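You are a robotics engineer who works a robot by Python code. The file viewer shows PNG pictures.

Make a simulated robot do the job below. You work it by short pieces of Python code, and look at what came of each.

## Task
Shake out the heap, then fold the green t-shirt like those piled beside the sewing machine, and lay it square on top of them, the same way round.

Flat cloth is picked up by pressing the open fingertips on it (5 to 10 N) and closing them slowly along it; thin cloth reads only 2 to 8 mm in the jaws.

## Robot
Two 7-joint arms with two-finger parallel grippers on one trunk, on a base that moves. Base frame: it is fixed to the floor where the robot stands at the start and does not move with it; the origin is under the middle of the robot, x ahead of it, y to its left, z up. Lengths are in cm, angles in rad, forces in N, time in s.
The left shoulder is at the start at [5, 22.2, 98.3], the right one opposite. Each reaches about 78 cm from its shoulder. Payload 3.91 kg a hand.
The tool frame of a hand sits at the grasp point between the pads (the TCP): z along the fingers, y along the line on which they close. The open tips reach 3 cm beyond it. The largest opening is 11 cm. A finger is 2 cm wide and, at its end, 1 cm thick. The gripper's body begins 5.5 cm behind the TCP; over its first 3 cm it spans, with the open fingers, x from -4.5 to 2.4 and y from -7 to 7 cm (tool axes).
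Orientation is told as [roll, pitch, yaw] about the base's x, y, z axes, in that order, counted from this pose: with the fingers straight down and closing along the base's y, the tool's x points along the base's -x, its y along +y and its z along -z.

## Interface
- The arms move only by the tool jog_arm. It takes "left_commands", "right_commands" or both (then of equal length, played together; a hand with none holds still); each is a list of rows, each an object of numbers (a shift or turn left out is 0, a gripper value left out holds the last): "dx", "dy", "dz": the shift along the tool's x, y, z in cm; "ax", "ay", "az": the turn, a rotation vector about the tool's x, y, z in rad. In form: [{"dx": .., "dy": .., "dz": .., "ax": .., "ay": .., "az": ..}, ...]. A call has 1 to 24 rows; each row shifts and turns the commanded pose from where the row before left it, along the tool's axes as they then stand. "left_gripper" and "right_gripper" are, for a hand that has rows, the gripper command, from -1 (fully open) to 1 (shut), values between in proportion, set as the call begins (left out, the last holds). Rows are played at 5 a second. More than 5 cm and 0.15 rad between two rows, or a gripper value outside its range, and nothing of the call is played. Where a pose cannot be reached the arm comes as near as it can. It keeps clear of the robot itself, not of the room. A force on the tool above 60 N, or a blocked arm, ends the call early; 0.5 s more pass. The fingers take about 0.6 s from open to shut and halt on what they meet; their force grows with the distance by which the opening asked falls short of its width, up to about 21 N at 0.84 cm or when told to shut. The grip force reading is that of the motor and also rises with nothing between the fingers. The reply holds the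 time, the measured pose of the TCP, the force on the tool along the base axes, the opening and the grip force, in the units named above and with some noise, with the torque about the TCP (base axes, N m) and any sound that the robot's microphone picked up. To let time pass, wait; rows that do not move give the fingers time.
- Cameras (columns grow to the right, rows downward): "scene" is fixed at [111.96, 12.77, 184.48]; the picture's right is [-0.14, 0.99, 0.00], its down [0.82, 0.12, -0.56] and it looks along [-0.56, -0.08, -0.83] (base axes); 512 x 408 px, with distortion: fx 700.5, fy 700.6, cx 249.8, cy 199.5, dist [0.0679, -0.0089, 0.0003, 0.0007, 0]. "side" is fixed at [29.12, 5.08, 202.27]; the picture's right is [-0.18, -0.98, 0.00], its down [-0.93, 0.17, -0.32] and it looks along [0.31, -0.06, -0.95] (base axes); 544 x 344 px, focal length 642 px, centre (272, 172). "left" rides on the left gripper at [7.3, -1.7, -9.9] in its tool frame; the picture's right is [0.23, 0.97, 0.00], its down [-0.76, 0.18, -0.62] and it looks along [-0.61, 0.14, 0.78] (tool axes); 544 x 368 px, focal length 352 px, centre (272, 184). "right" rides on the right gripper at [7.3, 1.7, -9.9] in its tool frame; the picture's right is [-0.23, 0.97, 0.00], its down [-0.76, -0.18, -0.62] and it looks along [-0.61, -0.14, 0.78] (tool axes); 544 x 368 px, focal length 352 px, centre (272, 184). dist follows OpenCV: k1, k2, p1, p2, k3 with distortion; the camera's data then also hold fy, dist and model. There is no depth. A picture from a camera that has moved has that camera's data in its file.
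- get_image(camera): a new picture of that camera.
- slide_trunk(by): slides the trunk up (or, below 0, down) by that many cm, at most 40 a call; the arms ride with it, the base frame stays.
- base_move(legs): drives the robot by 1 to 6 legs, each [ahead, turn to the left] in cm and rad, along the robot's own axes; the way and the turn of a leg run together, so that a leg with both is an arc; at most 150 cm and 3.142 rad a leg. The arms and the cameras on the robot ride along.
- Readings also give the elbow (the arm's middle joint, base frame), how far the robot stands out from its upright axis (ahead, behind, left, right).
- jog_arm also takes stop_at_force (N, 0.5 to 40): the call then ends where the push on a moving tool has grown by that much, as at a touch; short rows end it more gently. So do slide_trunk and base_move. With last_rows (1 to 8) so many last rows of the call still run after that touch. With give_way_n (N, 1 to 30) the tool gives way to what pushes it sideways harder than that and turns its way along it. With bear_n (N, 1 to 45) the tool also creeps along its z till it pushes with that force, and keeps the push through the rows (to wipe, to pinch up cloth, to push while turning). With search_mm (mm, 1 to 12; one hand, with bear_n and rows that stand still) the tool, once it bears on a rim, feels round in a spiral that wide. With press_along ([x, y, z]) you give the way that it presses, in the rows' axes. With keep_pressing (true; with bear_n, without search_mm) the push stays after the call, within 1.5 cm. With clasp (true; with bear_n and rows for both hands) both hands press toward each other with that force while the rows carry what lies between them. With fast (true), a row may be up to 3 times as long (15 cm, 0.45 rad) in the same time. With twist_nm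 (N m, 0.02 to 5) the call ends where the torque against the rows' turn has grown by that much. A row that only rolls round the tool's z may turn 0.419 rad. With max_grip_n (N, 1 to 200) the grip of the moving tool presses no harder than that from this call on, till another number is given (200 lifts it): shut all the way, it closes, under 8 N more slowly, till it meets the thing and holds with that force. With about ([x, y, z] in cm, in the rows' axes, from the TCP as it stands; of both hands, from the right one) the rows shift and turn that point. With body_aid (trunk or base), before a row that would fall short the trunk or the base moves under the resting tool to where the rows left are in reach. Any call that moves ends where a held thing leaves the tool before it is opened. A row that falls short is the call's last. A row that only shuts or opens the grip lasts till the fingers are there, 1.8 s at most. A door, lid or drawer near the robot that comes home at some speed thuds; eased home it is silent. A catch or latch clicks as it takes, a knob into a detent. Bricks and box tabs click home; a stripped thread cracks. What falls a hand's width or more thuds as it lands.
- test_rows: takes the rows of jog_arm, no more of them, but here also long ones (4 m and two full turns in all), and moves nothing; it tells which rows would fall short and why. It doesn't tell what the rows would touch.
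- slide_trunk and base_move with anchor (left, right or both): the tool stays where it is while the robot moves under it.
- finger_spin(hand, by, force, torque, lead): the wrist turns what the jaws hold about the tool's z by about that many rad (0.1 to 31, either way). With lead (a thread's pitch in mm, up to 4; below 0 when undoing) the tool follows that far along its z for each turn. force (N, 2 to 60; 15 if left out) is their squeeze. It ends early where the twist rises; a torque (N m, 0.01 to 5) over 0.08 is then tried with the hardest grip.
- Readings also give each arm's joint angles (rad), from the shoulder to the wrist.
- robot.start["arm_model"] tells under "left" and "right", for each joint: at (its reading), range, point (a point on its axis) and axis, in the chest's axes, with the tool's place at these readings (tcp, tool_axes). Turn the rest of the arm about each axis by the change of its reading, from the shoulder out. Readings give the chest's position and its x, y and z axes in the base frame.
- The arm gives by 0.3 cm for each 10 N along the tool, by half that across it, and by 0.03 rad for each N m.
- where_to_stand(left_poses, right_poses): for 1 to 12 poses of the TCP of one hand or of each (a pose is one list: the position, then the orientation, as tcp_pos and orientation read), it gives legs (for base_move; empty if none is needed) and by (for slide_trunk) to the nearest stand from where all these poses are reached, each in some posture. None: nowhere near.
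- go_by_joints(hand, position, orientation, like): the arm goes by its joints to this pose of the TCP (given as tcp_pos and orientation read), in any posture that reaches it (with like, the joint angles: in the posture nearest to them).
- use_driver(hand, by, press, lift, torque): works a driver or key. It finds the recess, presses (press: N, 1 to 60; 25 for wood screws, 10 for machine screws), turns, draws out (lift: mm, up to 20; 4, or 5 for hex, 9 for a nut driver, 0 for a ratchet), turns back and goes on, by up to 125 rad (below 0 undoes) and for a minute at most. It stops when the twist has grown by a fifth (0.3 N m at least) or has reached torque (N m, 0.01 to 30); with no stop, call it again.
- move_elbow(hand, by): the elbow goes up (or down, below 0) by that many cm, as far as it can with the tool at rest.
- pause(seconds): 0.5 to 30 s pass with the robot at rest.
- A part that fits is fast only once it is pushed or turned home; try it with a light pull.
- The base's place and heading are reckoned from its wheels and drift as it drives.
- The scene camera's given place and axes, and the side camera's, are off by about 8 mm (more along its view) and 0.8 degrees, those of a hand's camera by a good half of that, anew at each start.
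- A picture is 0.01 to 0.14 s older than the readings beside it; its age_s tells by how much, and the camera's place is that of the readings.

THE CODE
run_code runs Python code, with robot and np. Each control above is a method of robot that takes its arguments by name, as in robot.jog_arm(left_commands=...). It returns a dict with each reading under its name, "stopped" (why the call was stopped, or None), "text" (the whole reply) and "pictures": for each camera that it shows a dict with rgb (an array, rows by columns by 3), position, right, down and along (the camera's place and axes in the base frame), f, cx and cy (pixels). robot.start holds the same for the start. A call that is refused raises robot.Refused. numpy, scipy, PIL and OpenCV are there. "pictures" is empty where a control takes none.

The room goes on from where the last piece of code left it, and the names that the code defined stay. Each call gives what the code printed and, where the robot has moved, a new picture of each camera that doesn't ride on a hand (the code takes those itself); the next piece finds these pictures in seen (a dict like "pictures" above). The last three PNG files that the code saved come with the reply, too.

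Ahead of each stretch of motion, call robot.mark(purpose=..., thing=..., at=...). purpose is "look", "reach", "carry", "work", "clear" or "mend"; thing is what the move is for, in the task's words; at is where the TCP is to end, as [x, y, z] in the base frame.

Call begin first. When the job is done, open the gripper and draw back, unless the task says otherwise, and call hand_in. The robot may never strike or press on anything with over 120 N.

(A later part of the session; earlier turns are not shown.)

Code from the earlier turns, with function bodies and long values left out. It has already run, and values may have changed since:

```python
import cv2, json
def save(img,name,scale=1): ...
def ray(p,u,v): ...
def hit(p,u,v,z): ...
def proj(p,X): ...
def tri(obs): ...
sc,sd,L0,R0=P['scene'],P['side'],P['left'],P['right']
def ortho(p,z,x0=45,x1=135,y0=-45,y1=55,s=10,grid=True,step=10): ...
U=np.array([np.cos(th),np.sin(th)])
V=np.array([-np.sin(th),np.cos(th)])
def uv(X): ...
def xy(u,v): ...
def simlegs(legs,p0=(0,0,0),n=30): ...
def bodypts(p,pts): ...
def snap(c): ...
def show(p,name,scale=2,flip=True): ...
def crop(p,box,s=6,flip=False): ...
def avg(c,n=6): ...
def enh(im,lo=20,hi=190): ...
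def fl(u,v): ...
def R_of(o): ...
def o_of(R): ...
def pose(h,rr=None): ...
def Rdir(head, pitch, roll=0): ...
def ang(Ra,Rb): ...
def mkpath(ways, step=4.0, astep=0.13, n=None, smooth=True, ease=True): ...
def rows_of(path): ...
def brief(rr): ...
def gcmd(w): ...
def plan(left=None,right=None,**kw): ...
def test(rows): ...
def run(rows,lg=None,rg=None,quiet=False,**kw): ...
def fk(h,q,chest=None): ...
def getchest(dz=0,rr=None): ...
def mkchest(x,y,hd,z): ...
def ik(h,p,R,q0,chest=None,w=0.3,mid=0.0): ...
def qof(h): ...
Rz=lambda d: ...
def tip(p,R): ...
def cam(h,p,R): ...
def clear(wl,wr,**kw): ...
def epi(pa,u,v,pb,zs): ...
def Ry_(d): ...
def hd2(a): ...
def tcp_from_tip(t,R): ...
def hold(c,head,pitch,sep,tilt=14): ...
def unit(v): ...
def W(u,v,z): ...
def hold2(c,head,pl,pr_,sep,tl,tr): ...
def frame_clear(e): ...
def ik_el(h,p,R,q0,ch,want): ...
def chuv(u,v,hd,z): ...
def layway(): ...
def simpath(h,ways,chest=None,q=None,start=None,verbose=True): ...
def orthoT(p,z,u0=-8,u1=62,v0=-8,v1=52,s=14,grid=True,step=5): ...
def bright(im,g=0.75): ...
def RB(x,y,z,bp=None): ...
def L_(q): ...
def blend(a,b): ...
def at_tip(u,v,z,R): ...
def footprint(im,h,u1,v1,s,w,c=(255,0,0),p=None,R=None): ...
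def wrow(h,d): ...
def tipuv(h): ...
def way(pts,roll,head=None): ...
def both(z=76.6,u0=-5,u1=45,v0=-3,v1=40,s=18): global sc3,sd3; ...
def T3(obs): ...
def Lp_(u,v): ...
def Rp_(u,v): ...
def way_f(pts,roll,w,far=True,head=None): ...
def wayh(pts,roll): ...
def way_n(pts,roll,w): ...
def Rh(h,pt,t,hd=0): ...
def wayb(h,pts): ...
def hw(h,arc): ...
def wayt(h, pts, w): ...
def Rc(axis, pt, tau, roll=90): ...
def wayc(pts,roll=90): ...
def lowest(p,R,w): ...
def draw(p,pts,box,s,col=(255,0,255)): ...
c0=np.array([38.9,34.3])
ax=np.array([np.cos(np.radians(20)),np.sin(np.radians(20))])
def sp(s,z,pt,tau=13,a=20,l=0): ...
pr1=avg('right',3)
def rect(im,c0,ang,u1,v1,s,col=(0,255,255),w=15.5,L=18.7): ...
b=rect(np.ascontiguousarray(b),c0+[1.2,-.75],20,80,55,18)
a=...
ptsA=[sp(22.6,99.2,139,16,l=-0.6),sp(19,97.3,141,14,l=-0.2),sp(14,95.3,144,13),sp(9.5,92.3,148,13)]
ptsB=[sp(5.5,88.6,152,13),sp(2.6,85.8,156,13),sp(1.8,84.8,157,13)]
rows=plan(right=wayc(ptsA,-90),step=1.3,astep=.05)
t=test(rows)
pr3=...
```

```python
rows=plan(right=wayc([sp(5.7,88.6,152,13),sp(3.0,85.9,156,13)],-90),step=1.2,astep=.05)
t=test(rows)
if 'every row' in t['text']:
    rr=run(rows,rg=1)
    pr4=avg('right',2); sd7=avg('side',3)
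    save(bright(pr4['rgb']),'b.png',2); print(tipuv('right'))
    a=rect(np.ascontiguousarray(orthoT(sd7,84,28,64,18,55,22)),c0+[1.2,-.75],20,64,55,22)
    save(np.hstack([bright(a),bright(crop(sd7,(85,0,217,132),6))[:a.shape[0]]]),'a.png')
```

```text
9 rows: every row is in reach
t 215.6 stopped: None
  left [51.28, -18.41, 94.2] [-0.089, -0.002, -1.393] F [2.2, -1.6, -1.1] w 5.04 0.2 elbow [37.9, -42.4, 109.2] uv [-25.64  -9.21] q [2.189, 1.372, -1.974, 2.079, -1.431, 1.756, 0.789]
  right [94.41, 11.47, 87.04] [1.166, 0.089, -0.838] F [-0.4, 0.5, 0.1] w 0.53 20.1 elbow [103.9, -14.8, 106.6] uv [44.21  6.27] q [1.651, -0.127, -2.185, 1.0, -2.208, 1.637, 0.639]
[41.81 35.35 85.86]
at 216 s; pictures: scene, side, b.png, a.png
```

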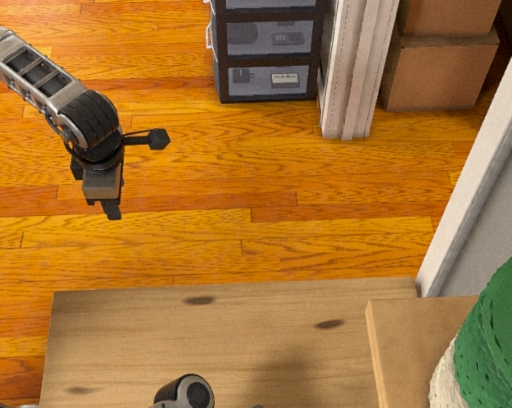

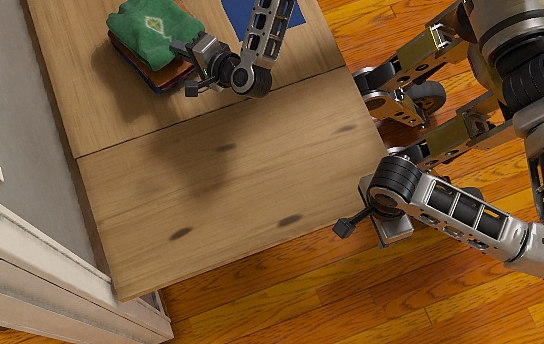

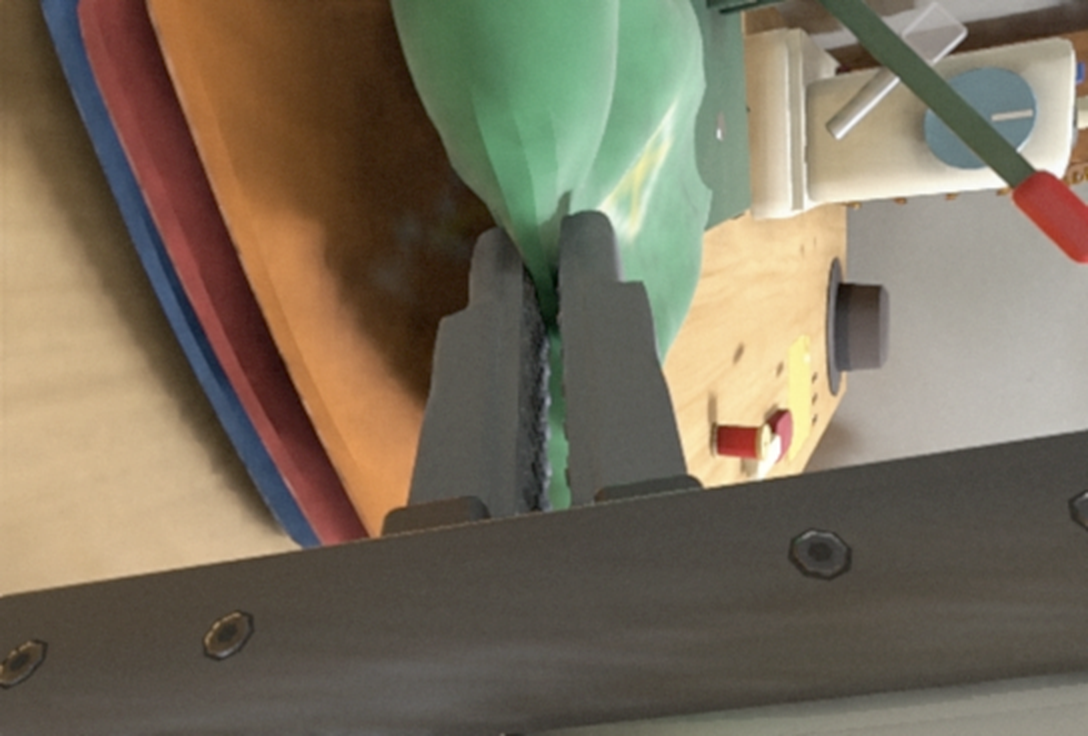

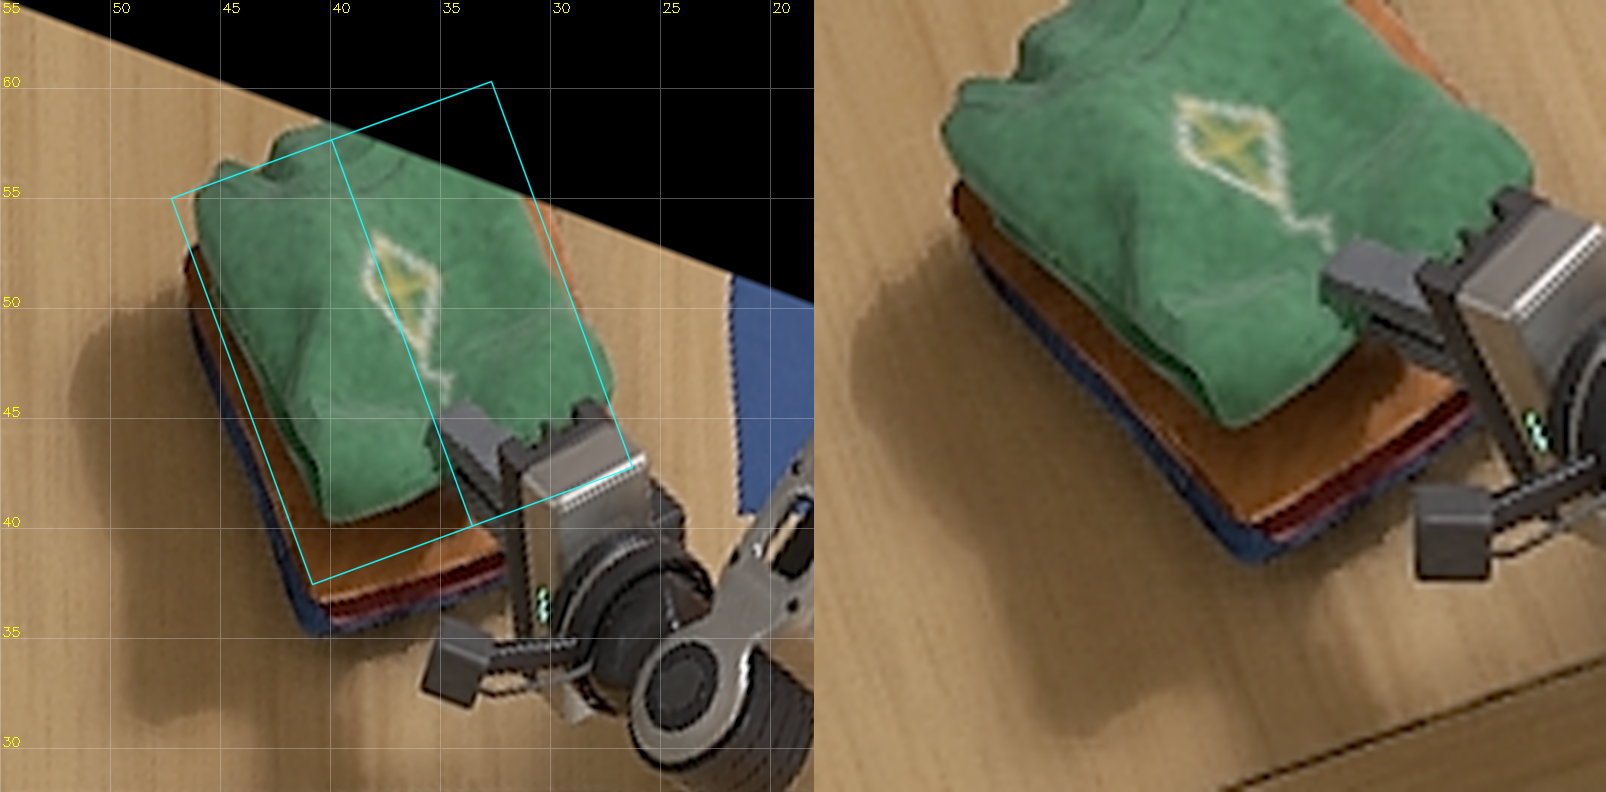

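```python
rows=plan(right=wayc([sp(1.5,84.8,157,13,l=0.3)],-90),step=0.8,astep=.05)
rr=run(rows,rg=1,quiet=True); print(tipuv('right'), rr['right_wrist_force'], rr['right_grip_width'])
sd8=avg('side',3); pr5=snap('right')
a=rect(np.ascontiguousarray(orthoT(sd8,85,28,64,18,55,22)),c0+[1.2,-.75],20,64,55,22)
save(np.hstack([bright(a),bright(crop(sd8,(85,0,217,132),6))[:a.shape[0]]]),'a.png'); save(bright(pr5['rgb']),'b.png',2)
```

```text
[40.17 35.15 84.81] [0.3, -0.7, 2.6] 0.53
at 218 s; pictures: scene, side, a.png, b.png
```

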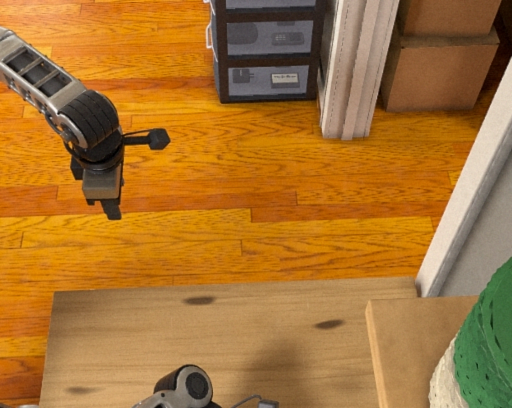

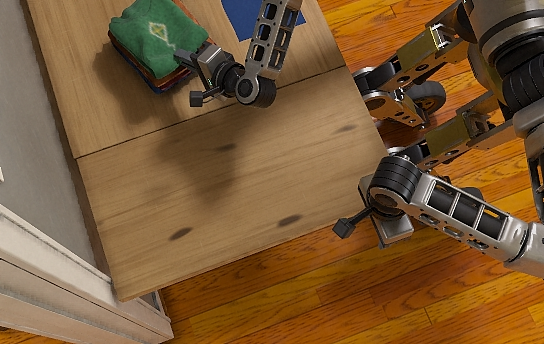

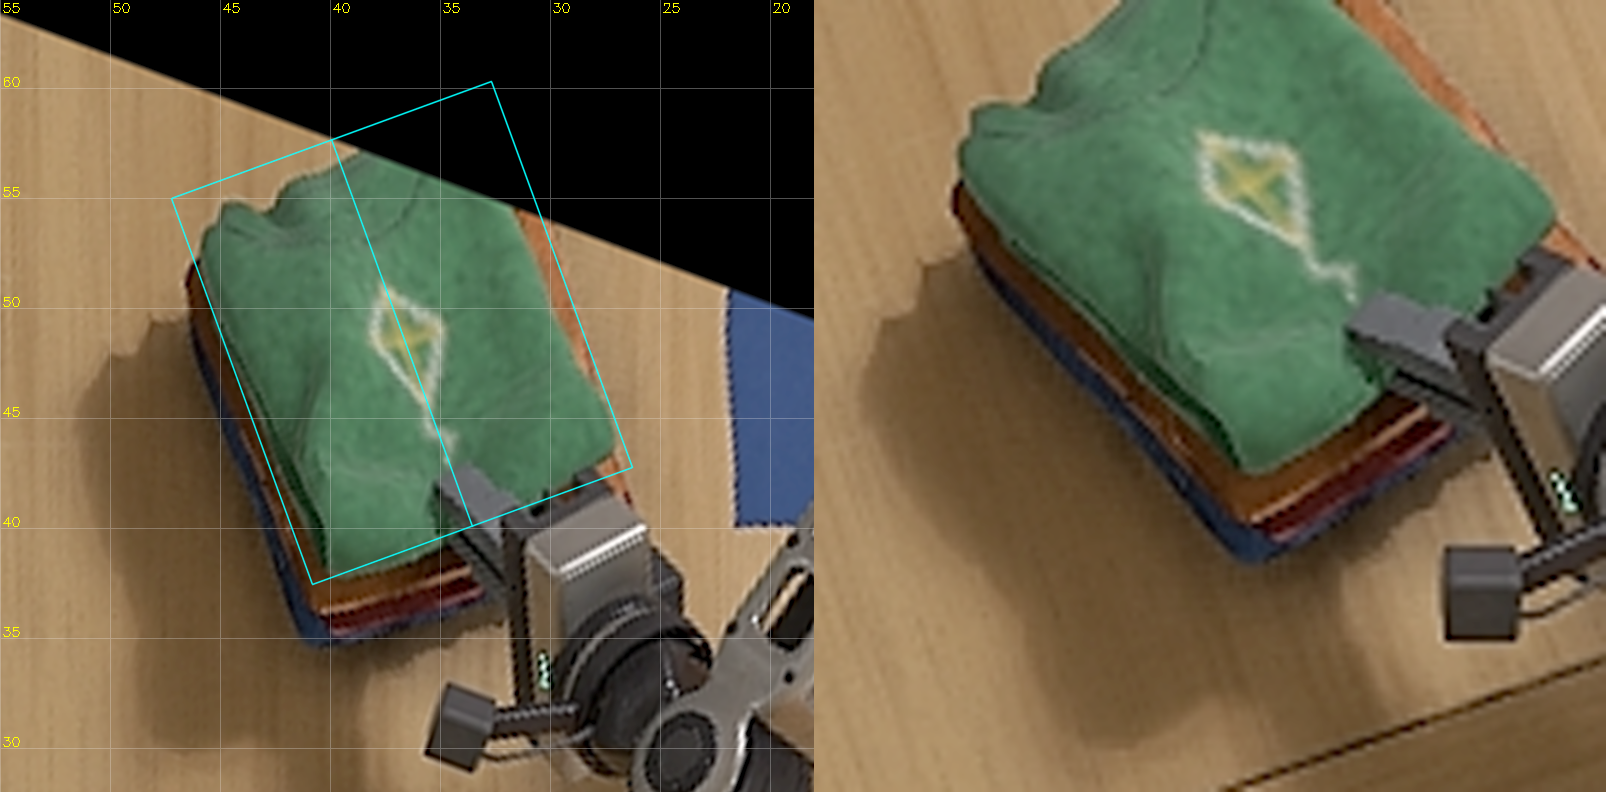

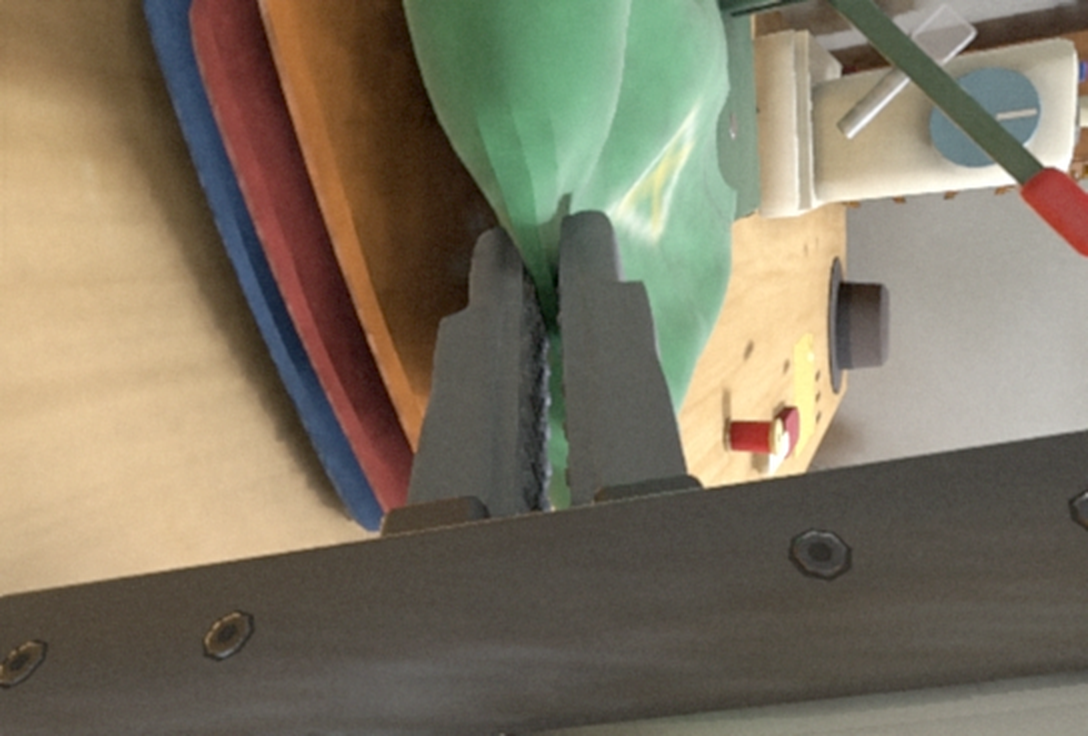

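```python
p0,R0=pose('right')
Rw=Rc(20,140,13,-90); pw=at_tip(*sp(-7,93,140)[:3],Rw)
robot.mark(purpose='clear',thing='folded green t-shirt',at=list(map(float,pw.round(1))))
up=np.array([0,0,1.0]); back=-R0[:,2]
r1=[wrow('right',up*0.6),wrow('right',up*0.5+back*0.1),wrow('right',back*0.5),wrow('right',back*1.0),wrow('right',back*1.4),wrow('right',back*1.6)]
p1=p0+up*1.1+back*4.6
pa=mkpath({'right':[(p1,R0),(pw,Rw)]},step=2.0,astep=.08)['right']
rows={'right':r1+rows_of(pa)}
t=test(rows)
rr=run(rows,rg=gcmd(3.4))
sd9=avg('side',4); pr6=avg('right',2); print(tipuv('right'))
a=rect(np.ascontiguousarray(orthoT(sd9,85,28,64,18,55,22)),c0+[1.2,-.75],20,64,55,22)
save(np.hstack([bright(a),bright(crop(sd9,(85,0,217,132),6))[:a.shape[0]]]),'a.png'); save(bright(pr6['rgb']),'b.png',2)
```

```text
11 rows: every row is in reach
t 221.0 stopped: None
  left [51.27, -18.42, 94.17] [-0.089, -0.002, -1.391] F [2.3, -1.5, -1.1] w 5.04 0.0 elbow [37.91, -42.5, 109.2] uv [-25.64  -9.31] q [2.189, 1.374, -1.974, 2.079, -1.431, 1.758, 0.789]
  right [86.08, 6.61, 94.87] [0.885, 0.145, -0.869] F [0.1, -0.8, 1.4] w 3.43 0.0 elbow [101.9, -16.1, 111.4] uv [42.01  5.35] q [1.803, -0.192, -1.904, 1.018, -1.995, 1.742, 0.581]
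[32.34 31.9  92.99]
at 221 s; pictures: scene, side, a.png, b.png
```

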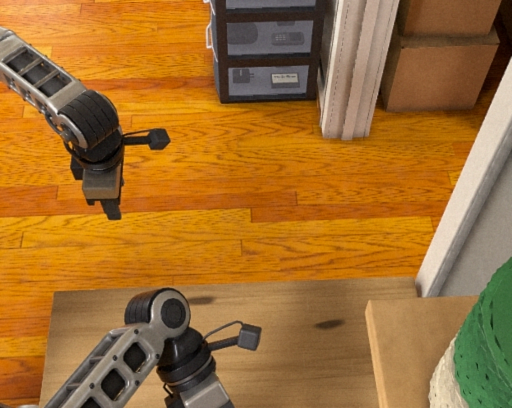

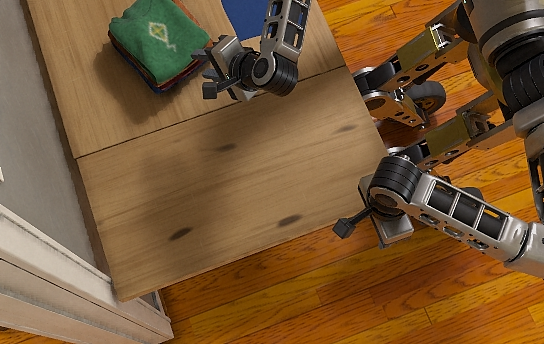

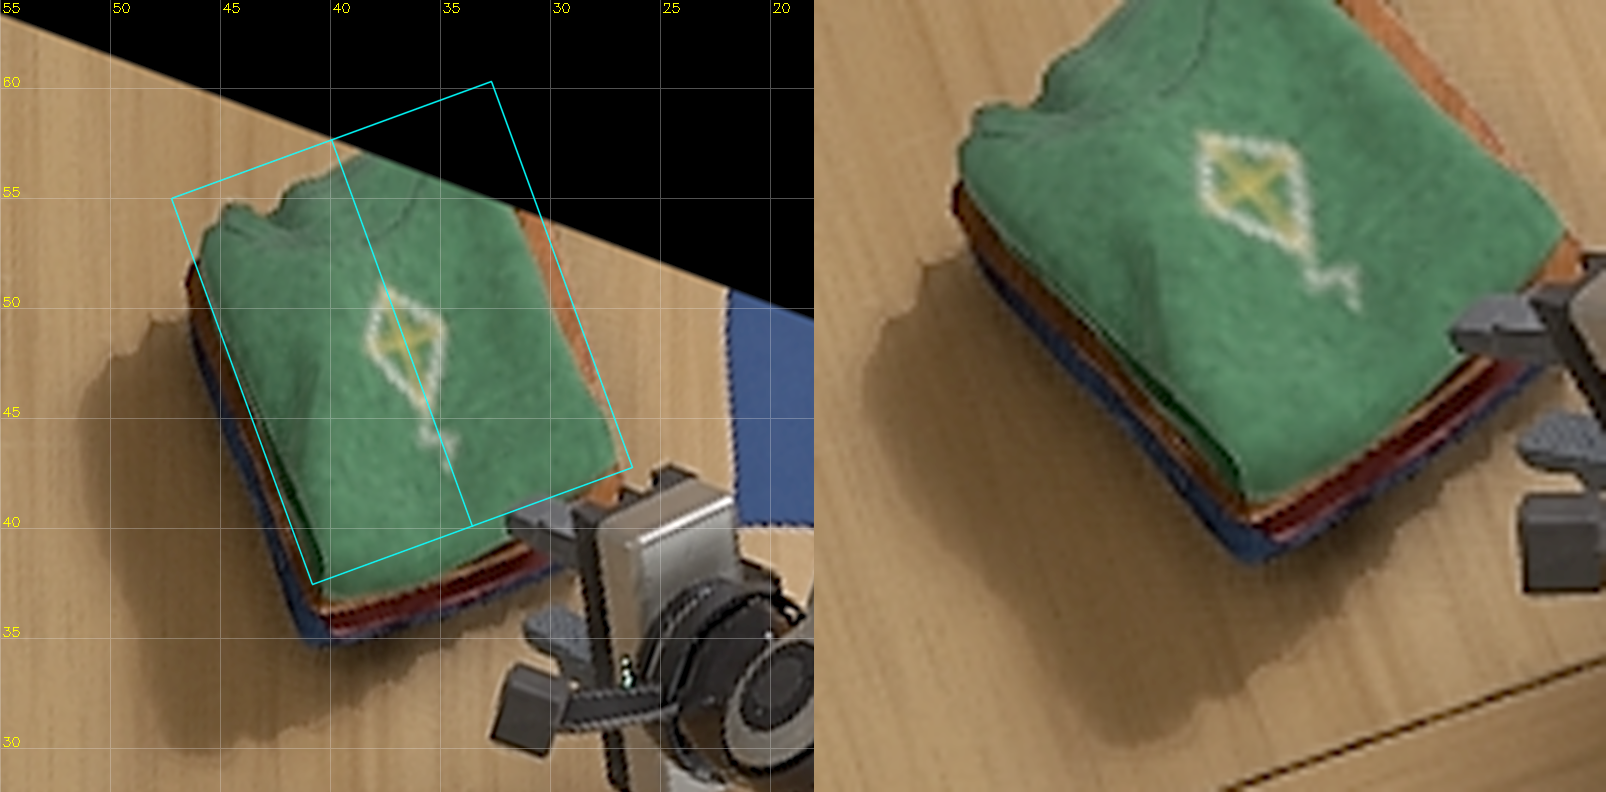

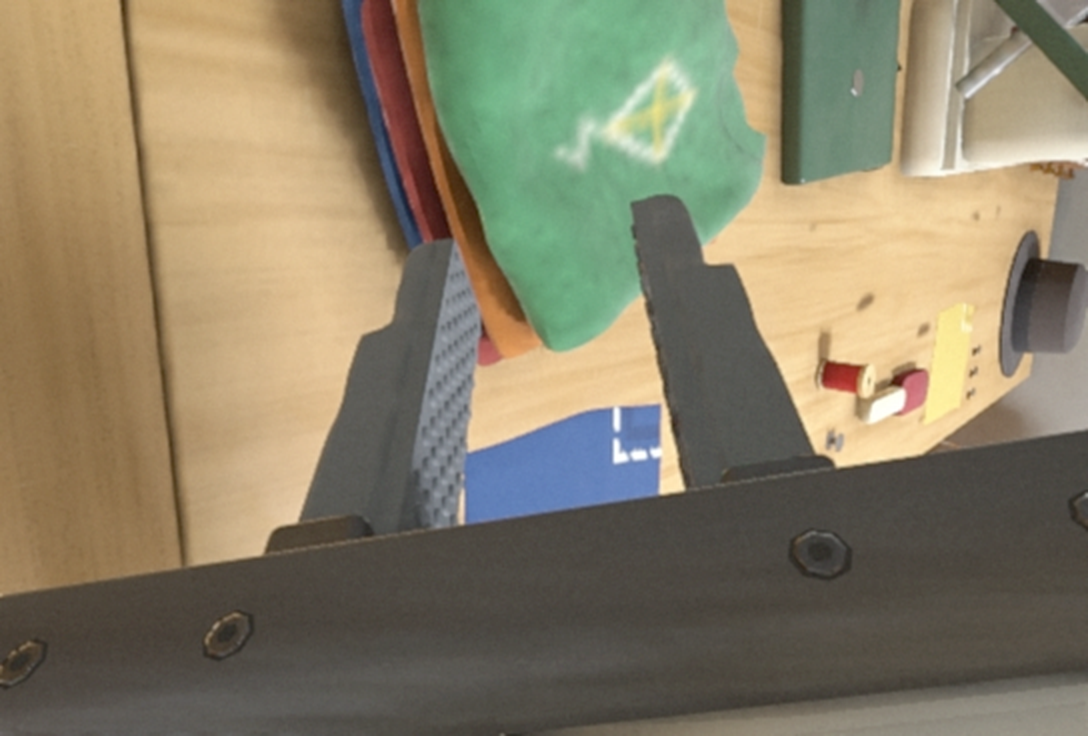

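```python
sd9=avg('side',8); pr6=avg('right',4)
save(bright(crop(sd9,(95,0,230,105),10)),'a.png')
save(bright(crop(pr6,(160,0,400,200),5)),'b.png')
save(bright(crop(sd,(95,0,230,105),10)),'c.png')
```

```text
at 221 s; pictures: a.png, b.png, c.png
```

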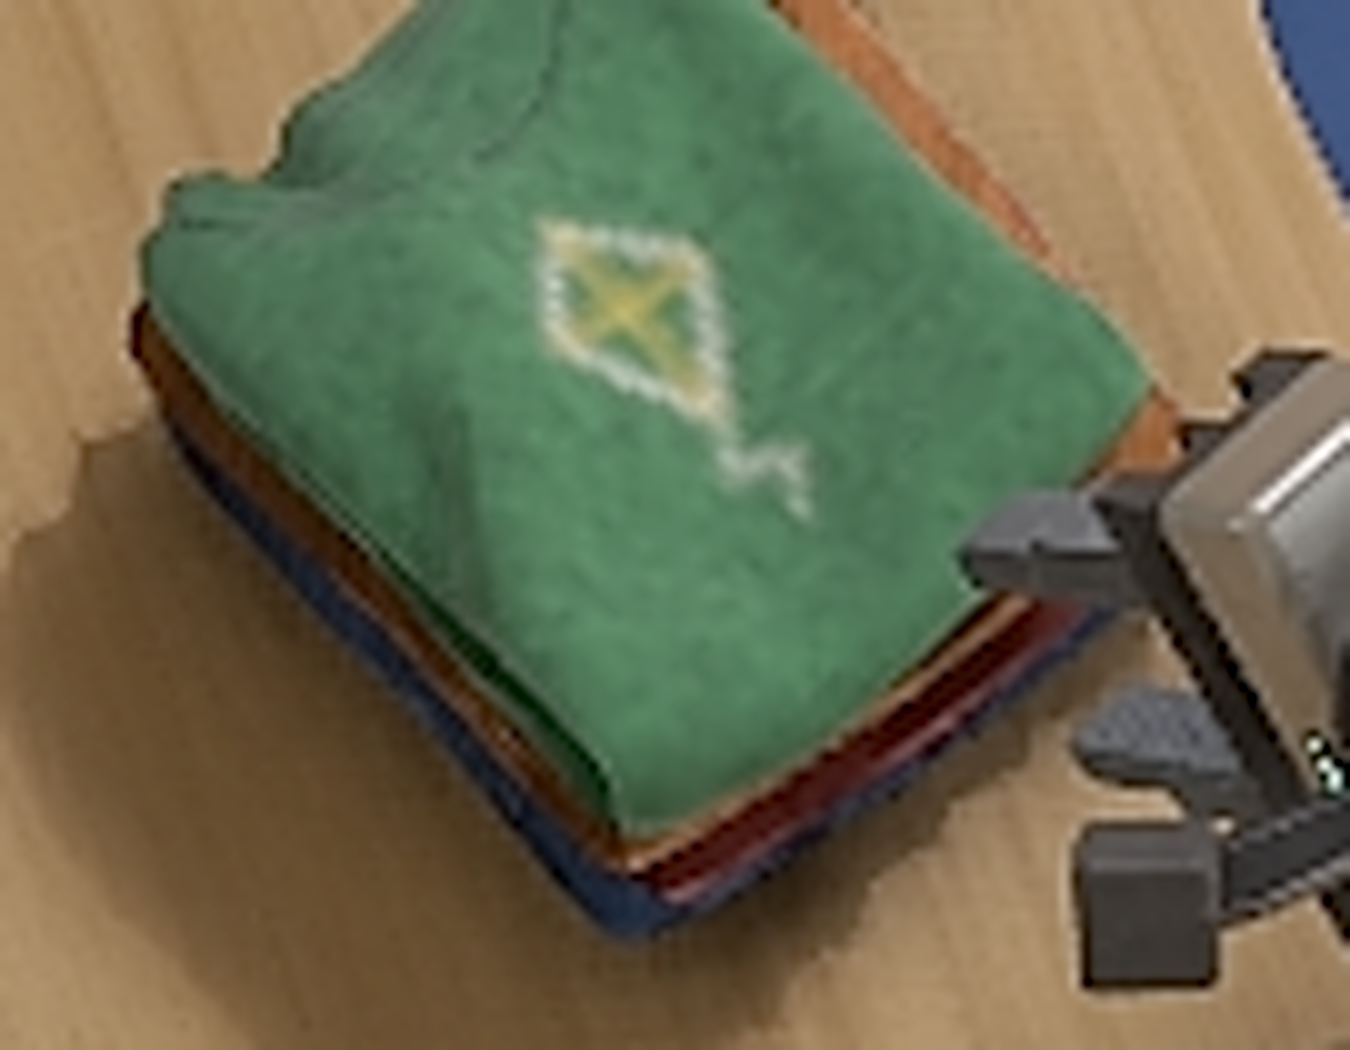

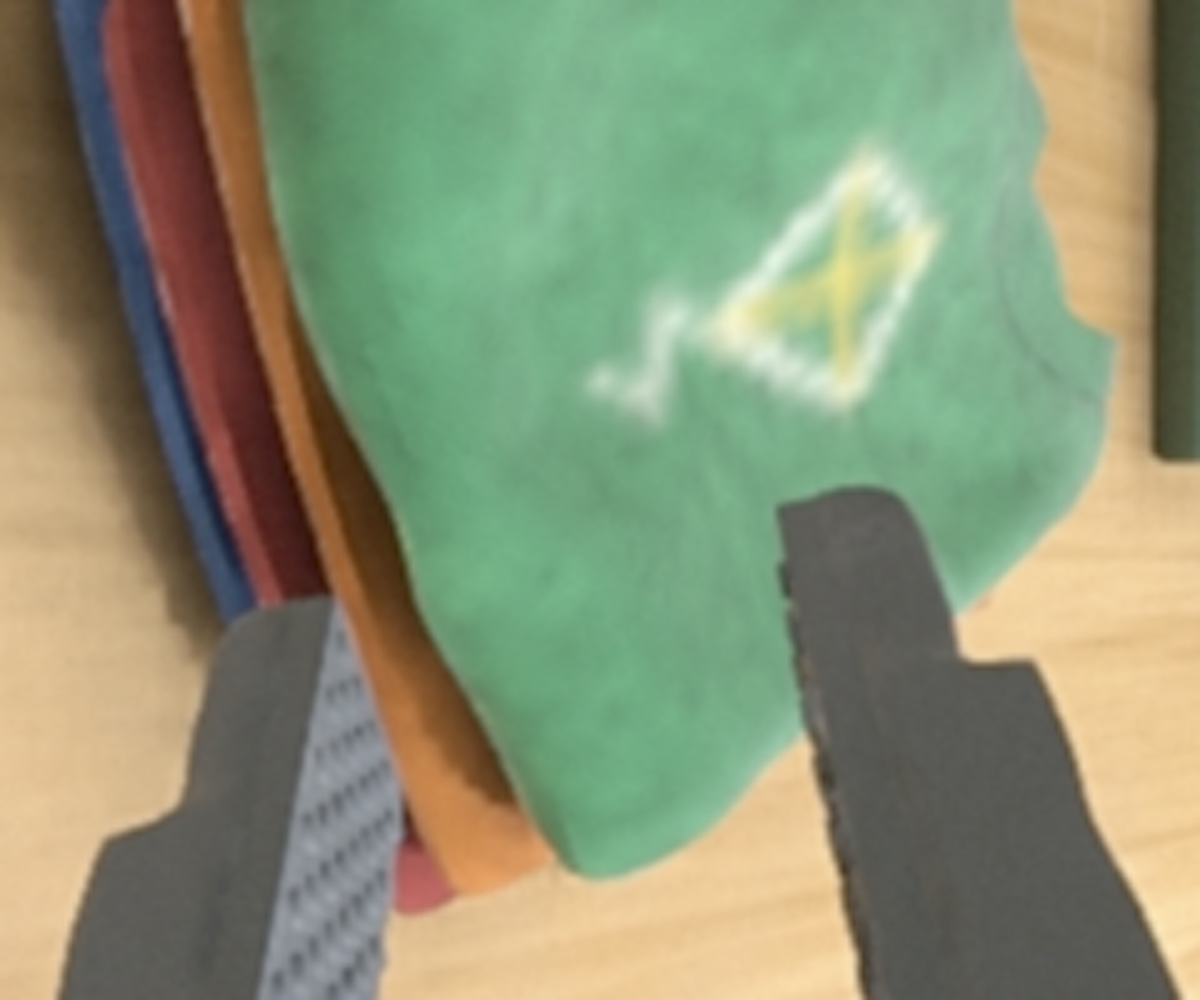

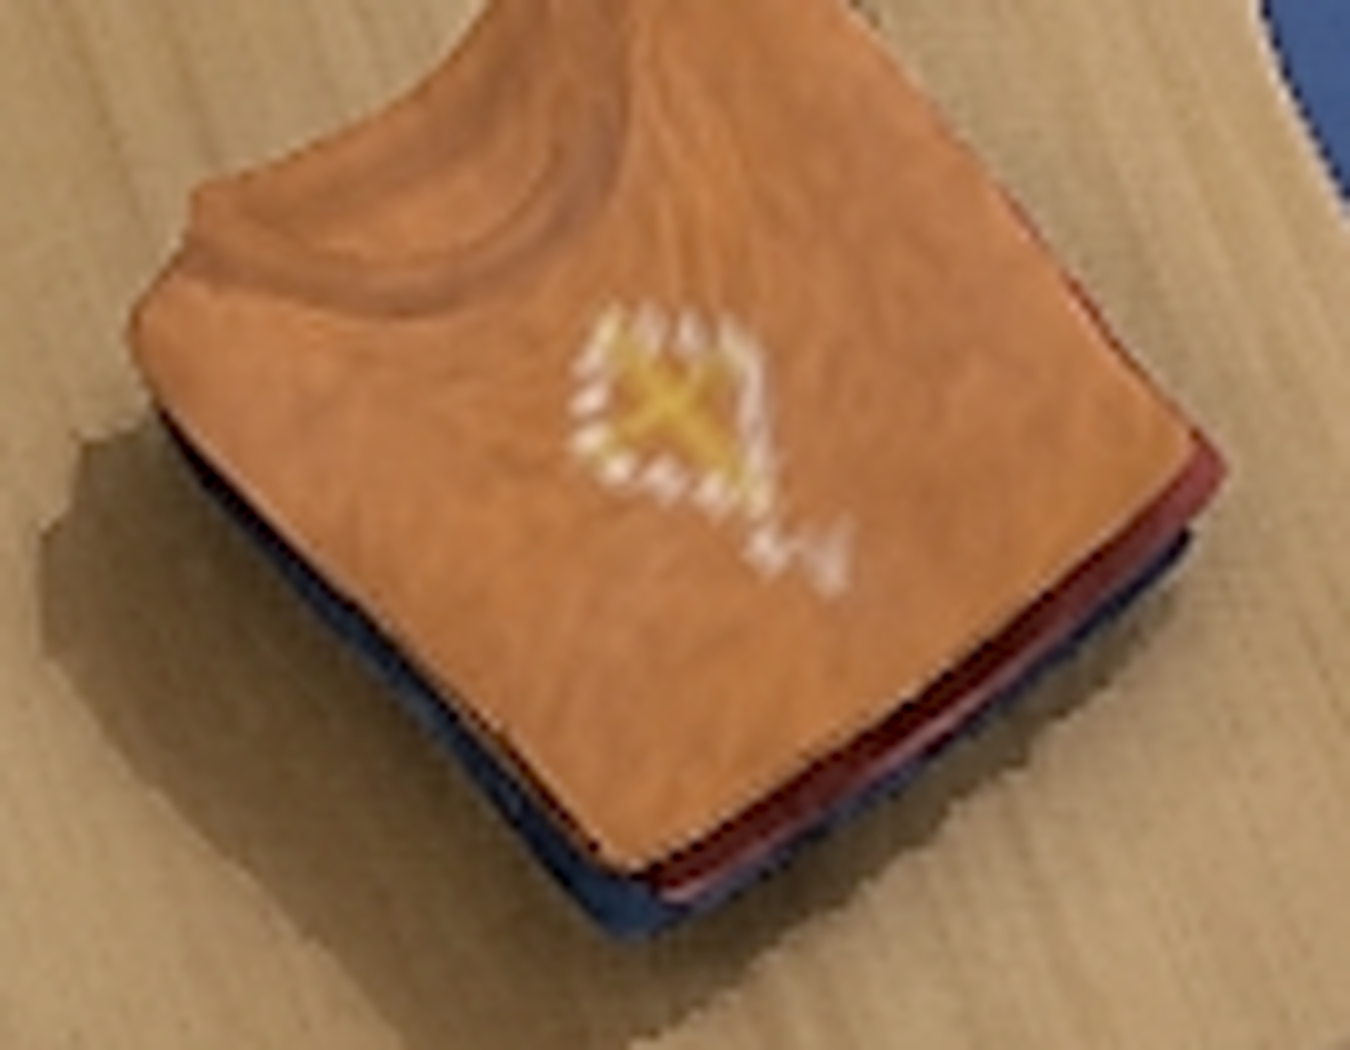

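```python
def corr(p):
    q=dict(p); d=-1.2*U+0.75*V; q['position']=np.array(p['position'])+np.r_[d,0]; return q
sC=corr(sd9); s0=corr(sd)
def sl(x): d=np.array(x[:2])-c0; return np.r_[d@ax, d@np.array([-ax[1],ax[0]]), x[2]].round(2)
pairs={'kite c':((628,305),(848,270)),'kite top':((555,225),(935,235)),'kite L':((555,345),(870,158)),'kite R':((700,248),(845,400)),'kite bottom':((715,412),(715,330)),'tail end':((805,510),(597,380)),'tail bend':((795,455),(650,410)),'near corner':((1150,380),(590,875))}
for k,(a,b) in pairs.items():
    X,e=T3([(sC,95+a[0]/10-.5,a[1]/10-.5),(pr6,160+b[0]/5-.5,b[1]/5-.5)]); print(k,sl(X),e)
# orange kite centre for comparison (side start picture + hand picture pr3), and orange near corner
X,e=T3([(s0,95+675/10-.5,405/10-.5),(pr3,218/2-.5,272/2-.5)]); print('orange kite',sl(X),e)
X,e=T3([(s0,95+1190/10-.5,440/10-.5),(pr6,160+462/5-.5,893/5-.5)]); print('orange near corner',sl(X),e)
for z in (84,85,86):
    print(z,[sl(np.r_[uv(hit(sC,95+a/10-.5,b/10-.5,z)),z])[:2].tolist() for a,b in ((625,835),(1150,380),(145,270),(190,178),(775,5),(400,590),(950,195))])
z=82.8; print('orange',[sl(np.r_[uv(hit(s0,95+a/10-.5,b/10-.5,z)),z])[:2].tolist() for a,b in ((620,870),(1190,440),(130,330),(195,195),(850,5))])
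```

```text
kite c [ 8.84  0.31 85.18] [0.3, 0.3]
kite top [11.23  0.35 85.37] [0.3, 0.3]
kite L [ 8.54  2.11 86.1 ] [0.18, 0.18]
kite R [ 9.62 -1.97 84.09] [0.26, 0.26]
kite bottom [ 6.15  0.15 84.34] [0.19, 0.19]
tail end [ 3.01  0.18 84.55] [0.17, 0.17]
tail bend [ 4.36 -0.57 84.23] [0.13, 0.13]
near corner [ 1.51 -7.56 83.3 ] [0.15, 0.15]
orange kite [ 5.67  1.18 86.61] [0.19, 0.19]
orange near corner [ 1.67 -8.46 79.64] [0.09, 0.09]
84 [[-0.17, 7.25], [1.06, -7.48], [16.87, 6.92], [18.06, 4.88], [13.36, -7.11], [7.32, 7.37], [7.27, -7.06]]
85 [[-0.68, 7.42], [0.54, -7.18], [16.22, 7.09], [17.4, 5.08], [12.74, -6.81], [6.75, 7.54], [6.7, -6.76]]
86 [[-1.18, 7.59], [0.03, -6.89], [15.57, 7.27], [16.74, 5.27], [12.11, -6.52], [6.18, 7.71], [6.13, -6.47]]
orange [[-0.13, 7.59], [0.01, -7.59], [16.68, 7.79], [18.44, 4.81], [13.04, -8.7]]
at 221 s; pictures: none, as the robot has not moved
```

```python
save(bright(crop(pr5,(270,0,400,200),6)),'a.png')
# height sweep: photo-consistency of print between pr5, pr6 and side
for p in (pr5,pr6,pr3,pr4): print(sl(np.r_[uv(np.array(p['position'])),p['position'][2]]))
ims=[]
for z in (84,85,86):
    ims.append(np.hstack([bright(orthoT(p,z,36,60,24,50,16,step=2)) for p in (sC,pr6,pr5)]))
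save(np.vstack(ims),'b.png')
```

```text
[-10.86   4.62  91.94]
[-16.74   4.25 103.41]
[ -1.54   4.2  101.31]
[-9.2   4.29 93.08]
at 221 s; pictures: a.png, b.png
```

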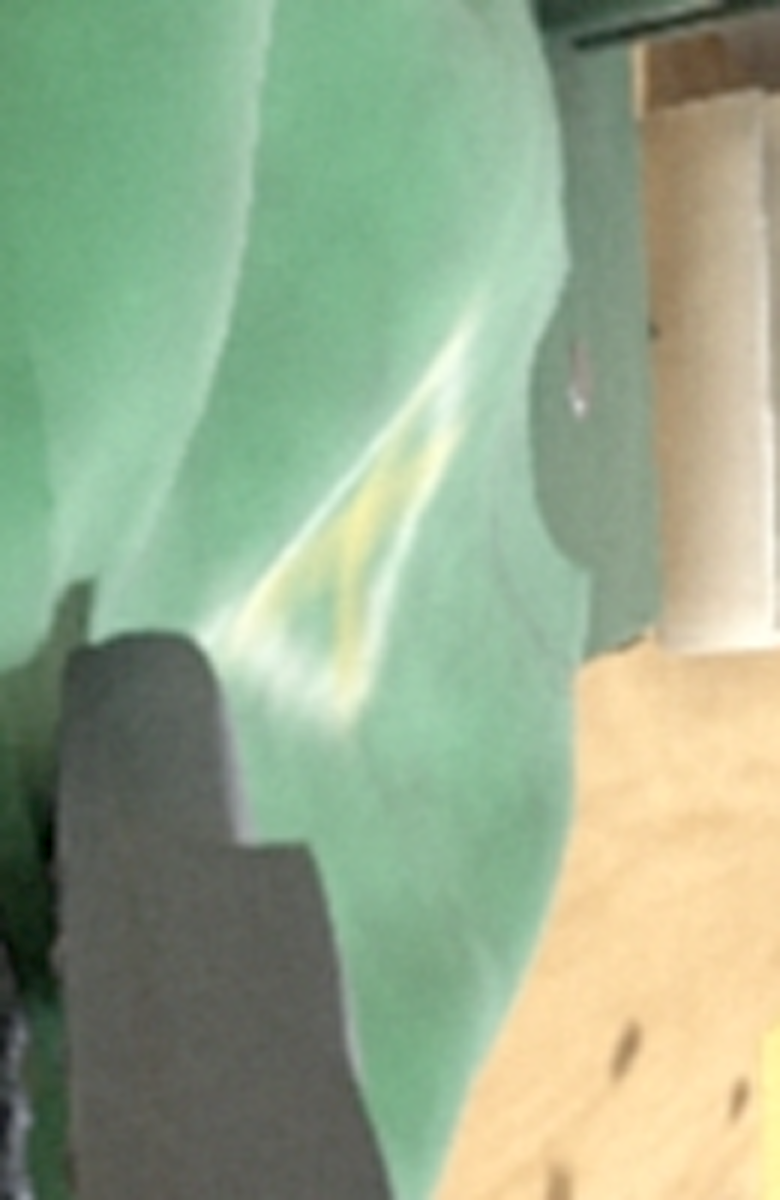

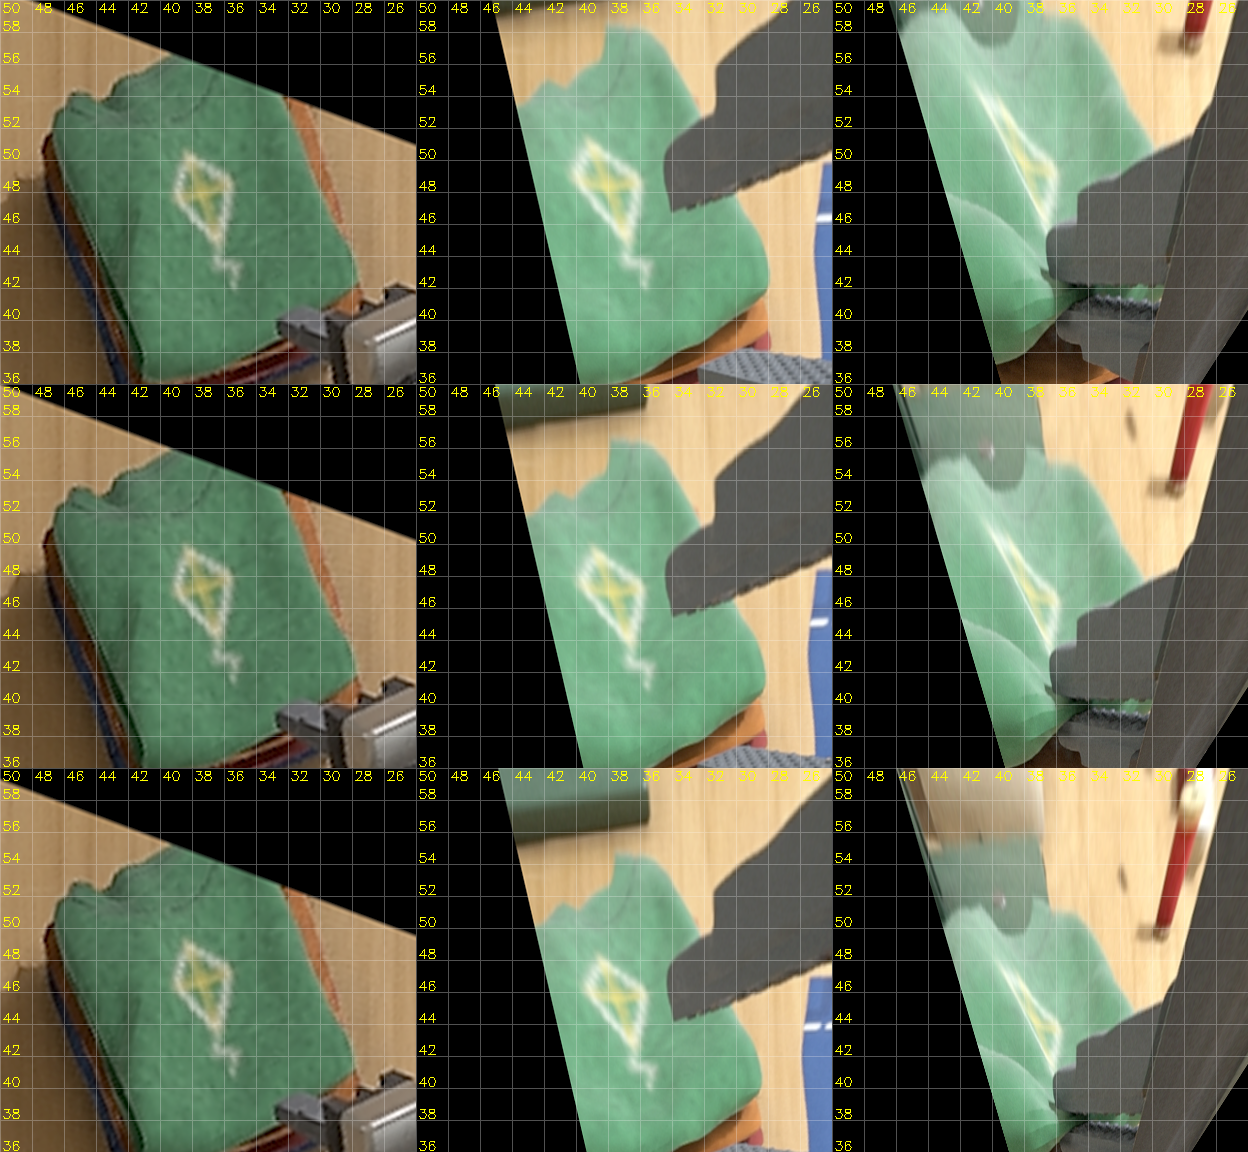

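```python
pts=[sp(2,96,115,17,l=1.5),sp(11.5,95,90,20,l=2.6)]
simpath('right',wayc(pts+[sp(11.5,84.7,90,20,l=2.6),sp(11.5,92,90,20,l=2.0)],-90))
robot.mark(purpose='work',thing='folded green t-shirt (pat it flat on the pile)',at=list(map(float,wayc([sp(11.5,84.7,90,20,l=2.6)],-90)[0][0].round(1))))
rows=plan(right=wayc(pts,-90),step=2.6,astep=.12)
t=test(rows)
if 'every row' in t['text']:
    rr=run(rows,rg=gcmd(5.0))
    pr7=avg('right',3); print(tipuv('right'))
    save(bright(pr7['rgb']),'b.png',2)
    a=rect(np.ascontiguousarray(orthoT(pr7,84.5,32,64,20,52,24)),c0,20,64,52,24); save(a,'a.png')
```

```text
right [39.43 35.15] 98.6 err 0.0 0.00 q [ 1.82  0.16 -1.69  1.01 -1.83  1.52  0.33] elbow uv [52.17  4.91] 113 clr 50.0
   right [49.17 39.71] 97.8 err 0.0 0.00 q [ 1.73  0.18 -1.46  0.4  -1.56  1.42 -0.22] elbow uv [52.88  5.27] 110 clr 50.2
   right [49.17 39.71] 87.5 err 0.0 0.00 q [ 1.55  0.26 -1.49  0.58 -1.59  1.25 -0.15] elbow uv [55.37  5.01] 105 clr 50.3
   right [49.37 39.15] 94.8 err 0.0 0.00 q [ 1.67  0.27 -1.47  0.59 -1.57  1.37 -0.14] elbow uv [55.65  4.76] 109 clr 50.6
10 rows: every row is in reach
t 223.3 stopped: None
  left [51.26, -18.42, 94.17] [-0.089, -0.002, -1.391] F [1.6, -1.5, -0.2] w 5.04 0.0 elbow [37.91, -42.5, 109.2] uv [-25.64  -9.31] q [2.189, 1.374, -1.974, 2.079, -1.431, 1.758, 0.789]
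  right [102.86, 18.95, 97.81] [0.0, 0.351, -1.044] F [-0.6, 0.0, -0.7] w 5.0 0.1 elbow [112.8, -14.3, 110.2] uv [53.06  5.19] q [1.728, 0.185, -1.47, 0.417, -1.552, 1.421, -0.216]
[48.81 40.64 94.99]
at 223 s; pictures: scene, side, b.png, a.png
```

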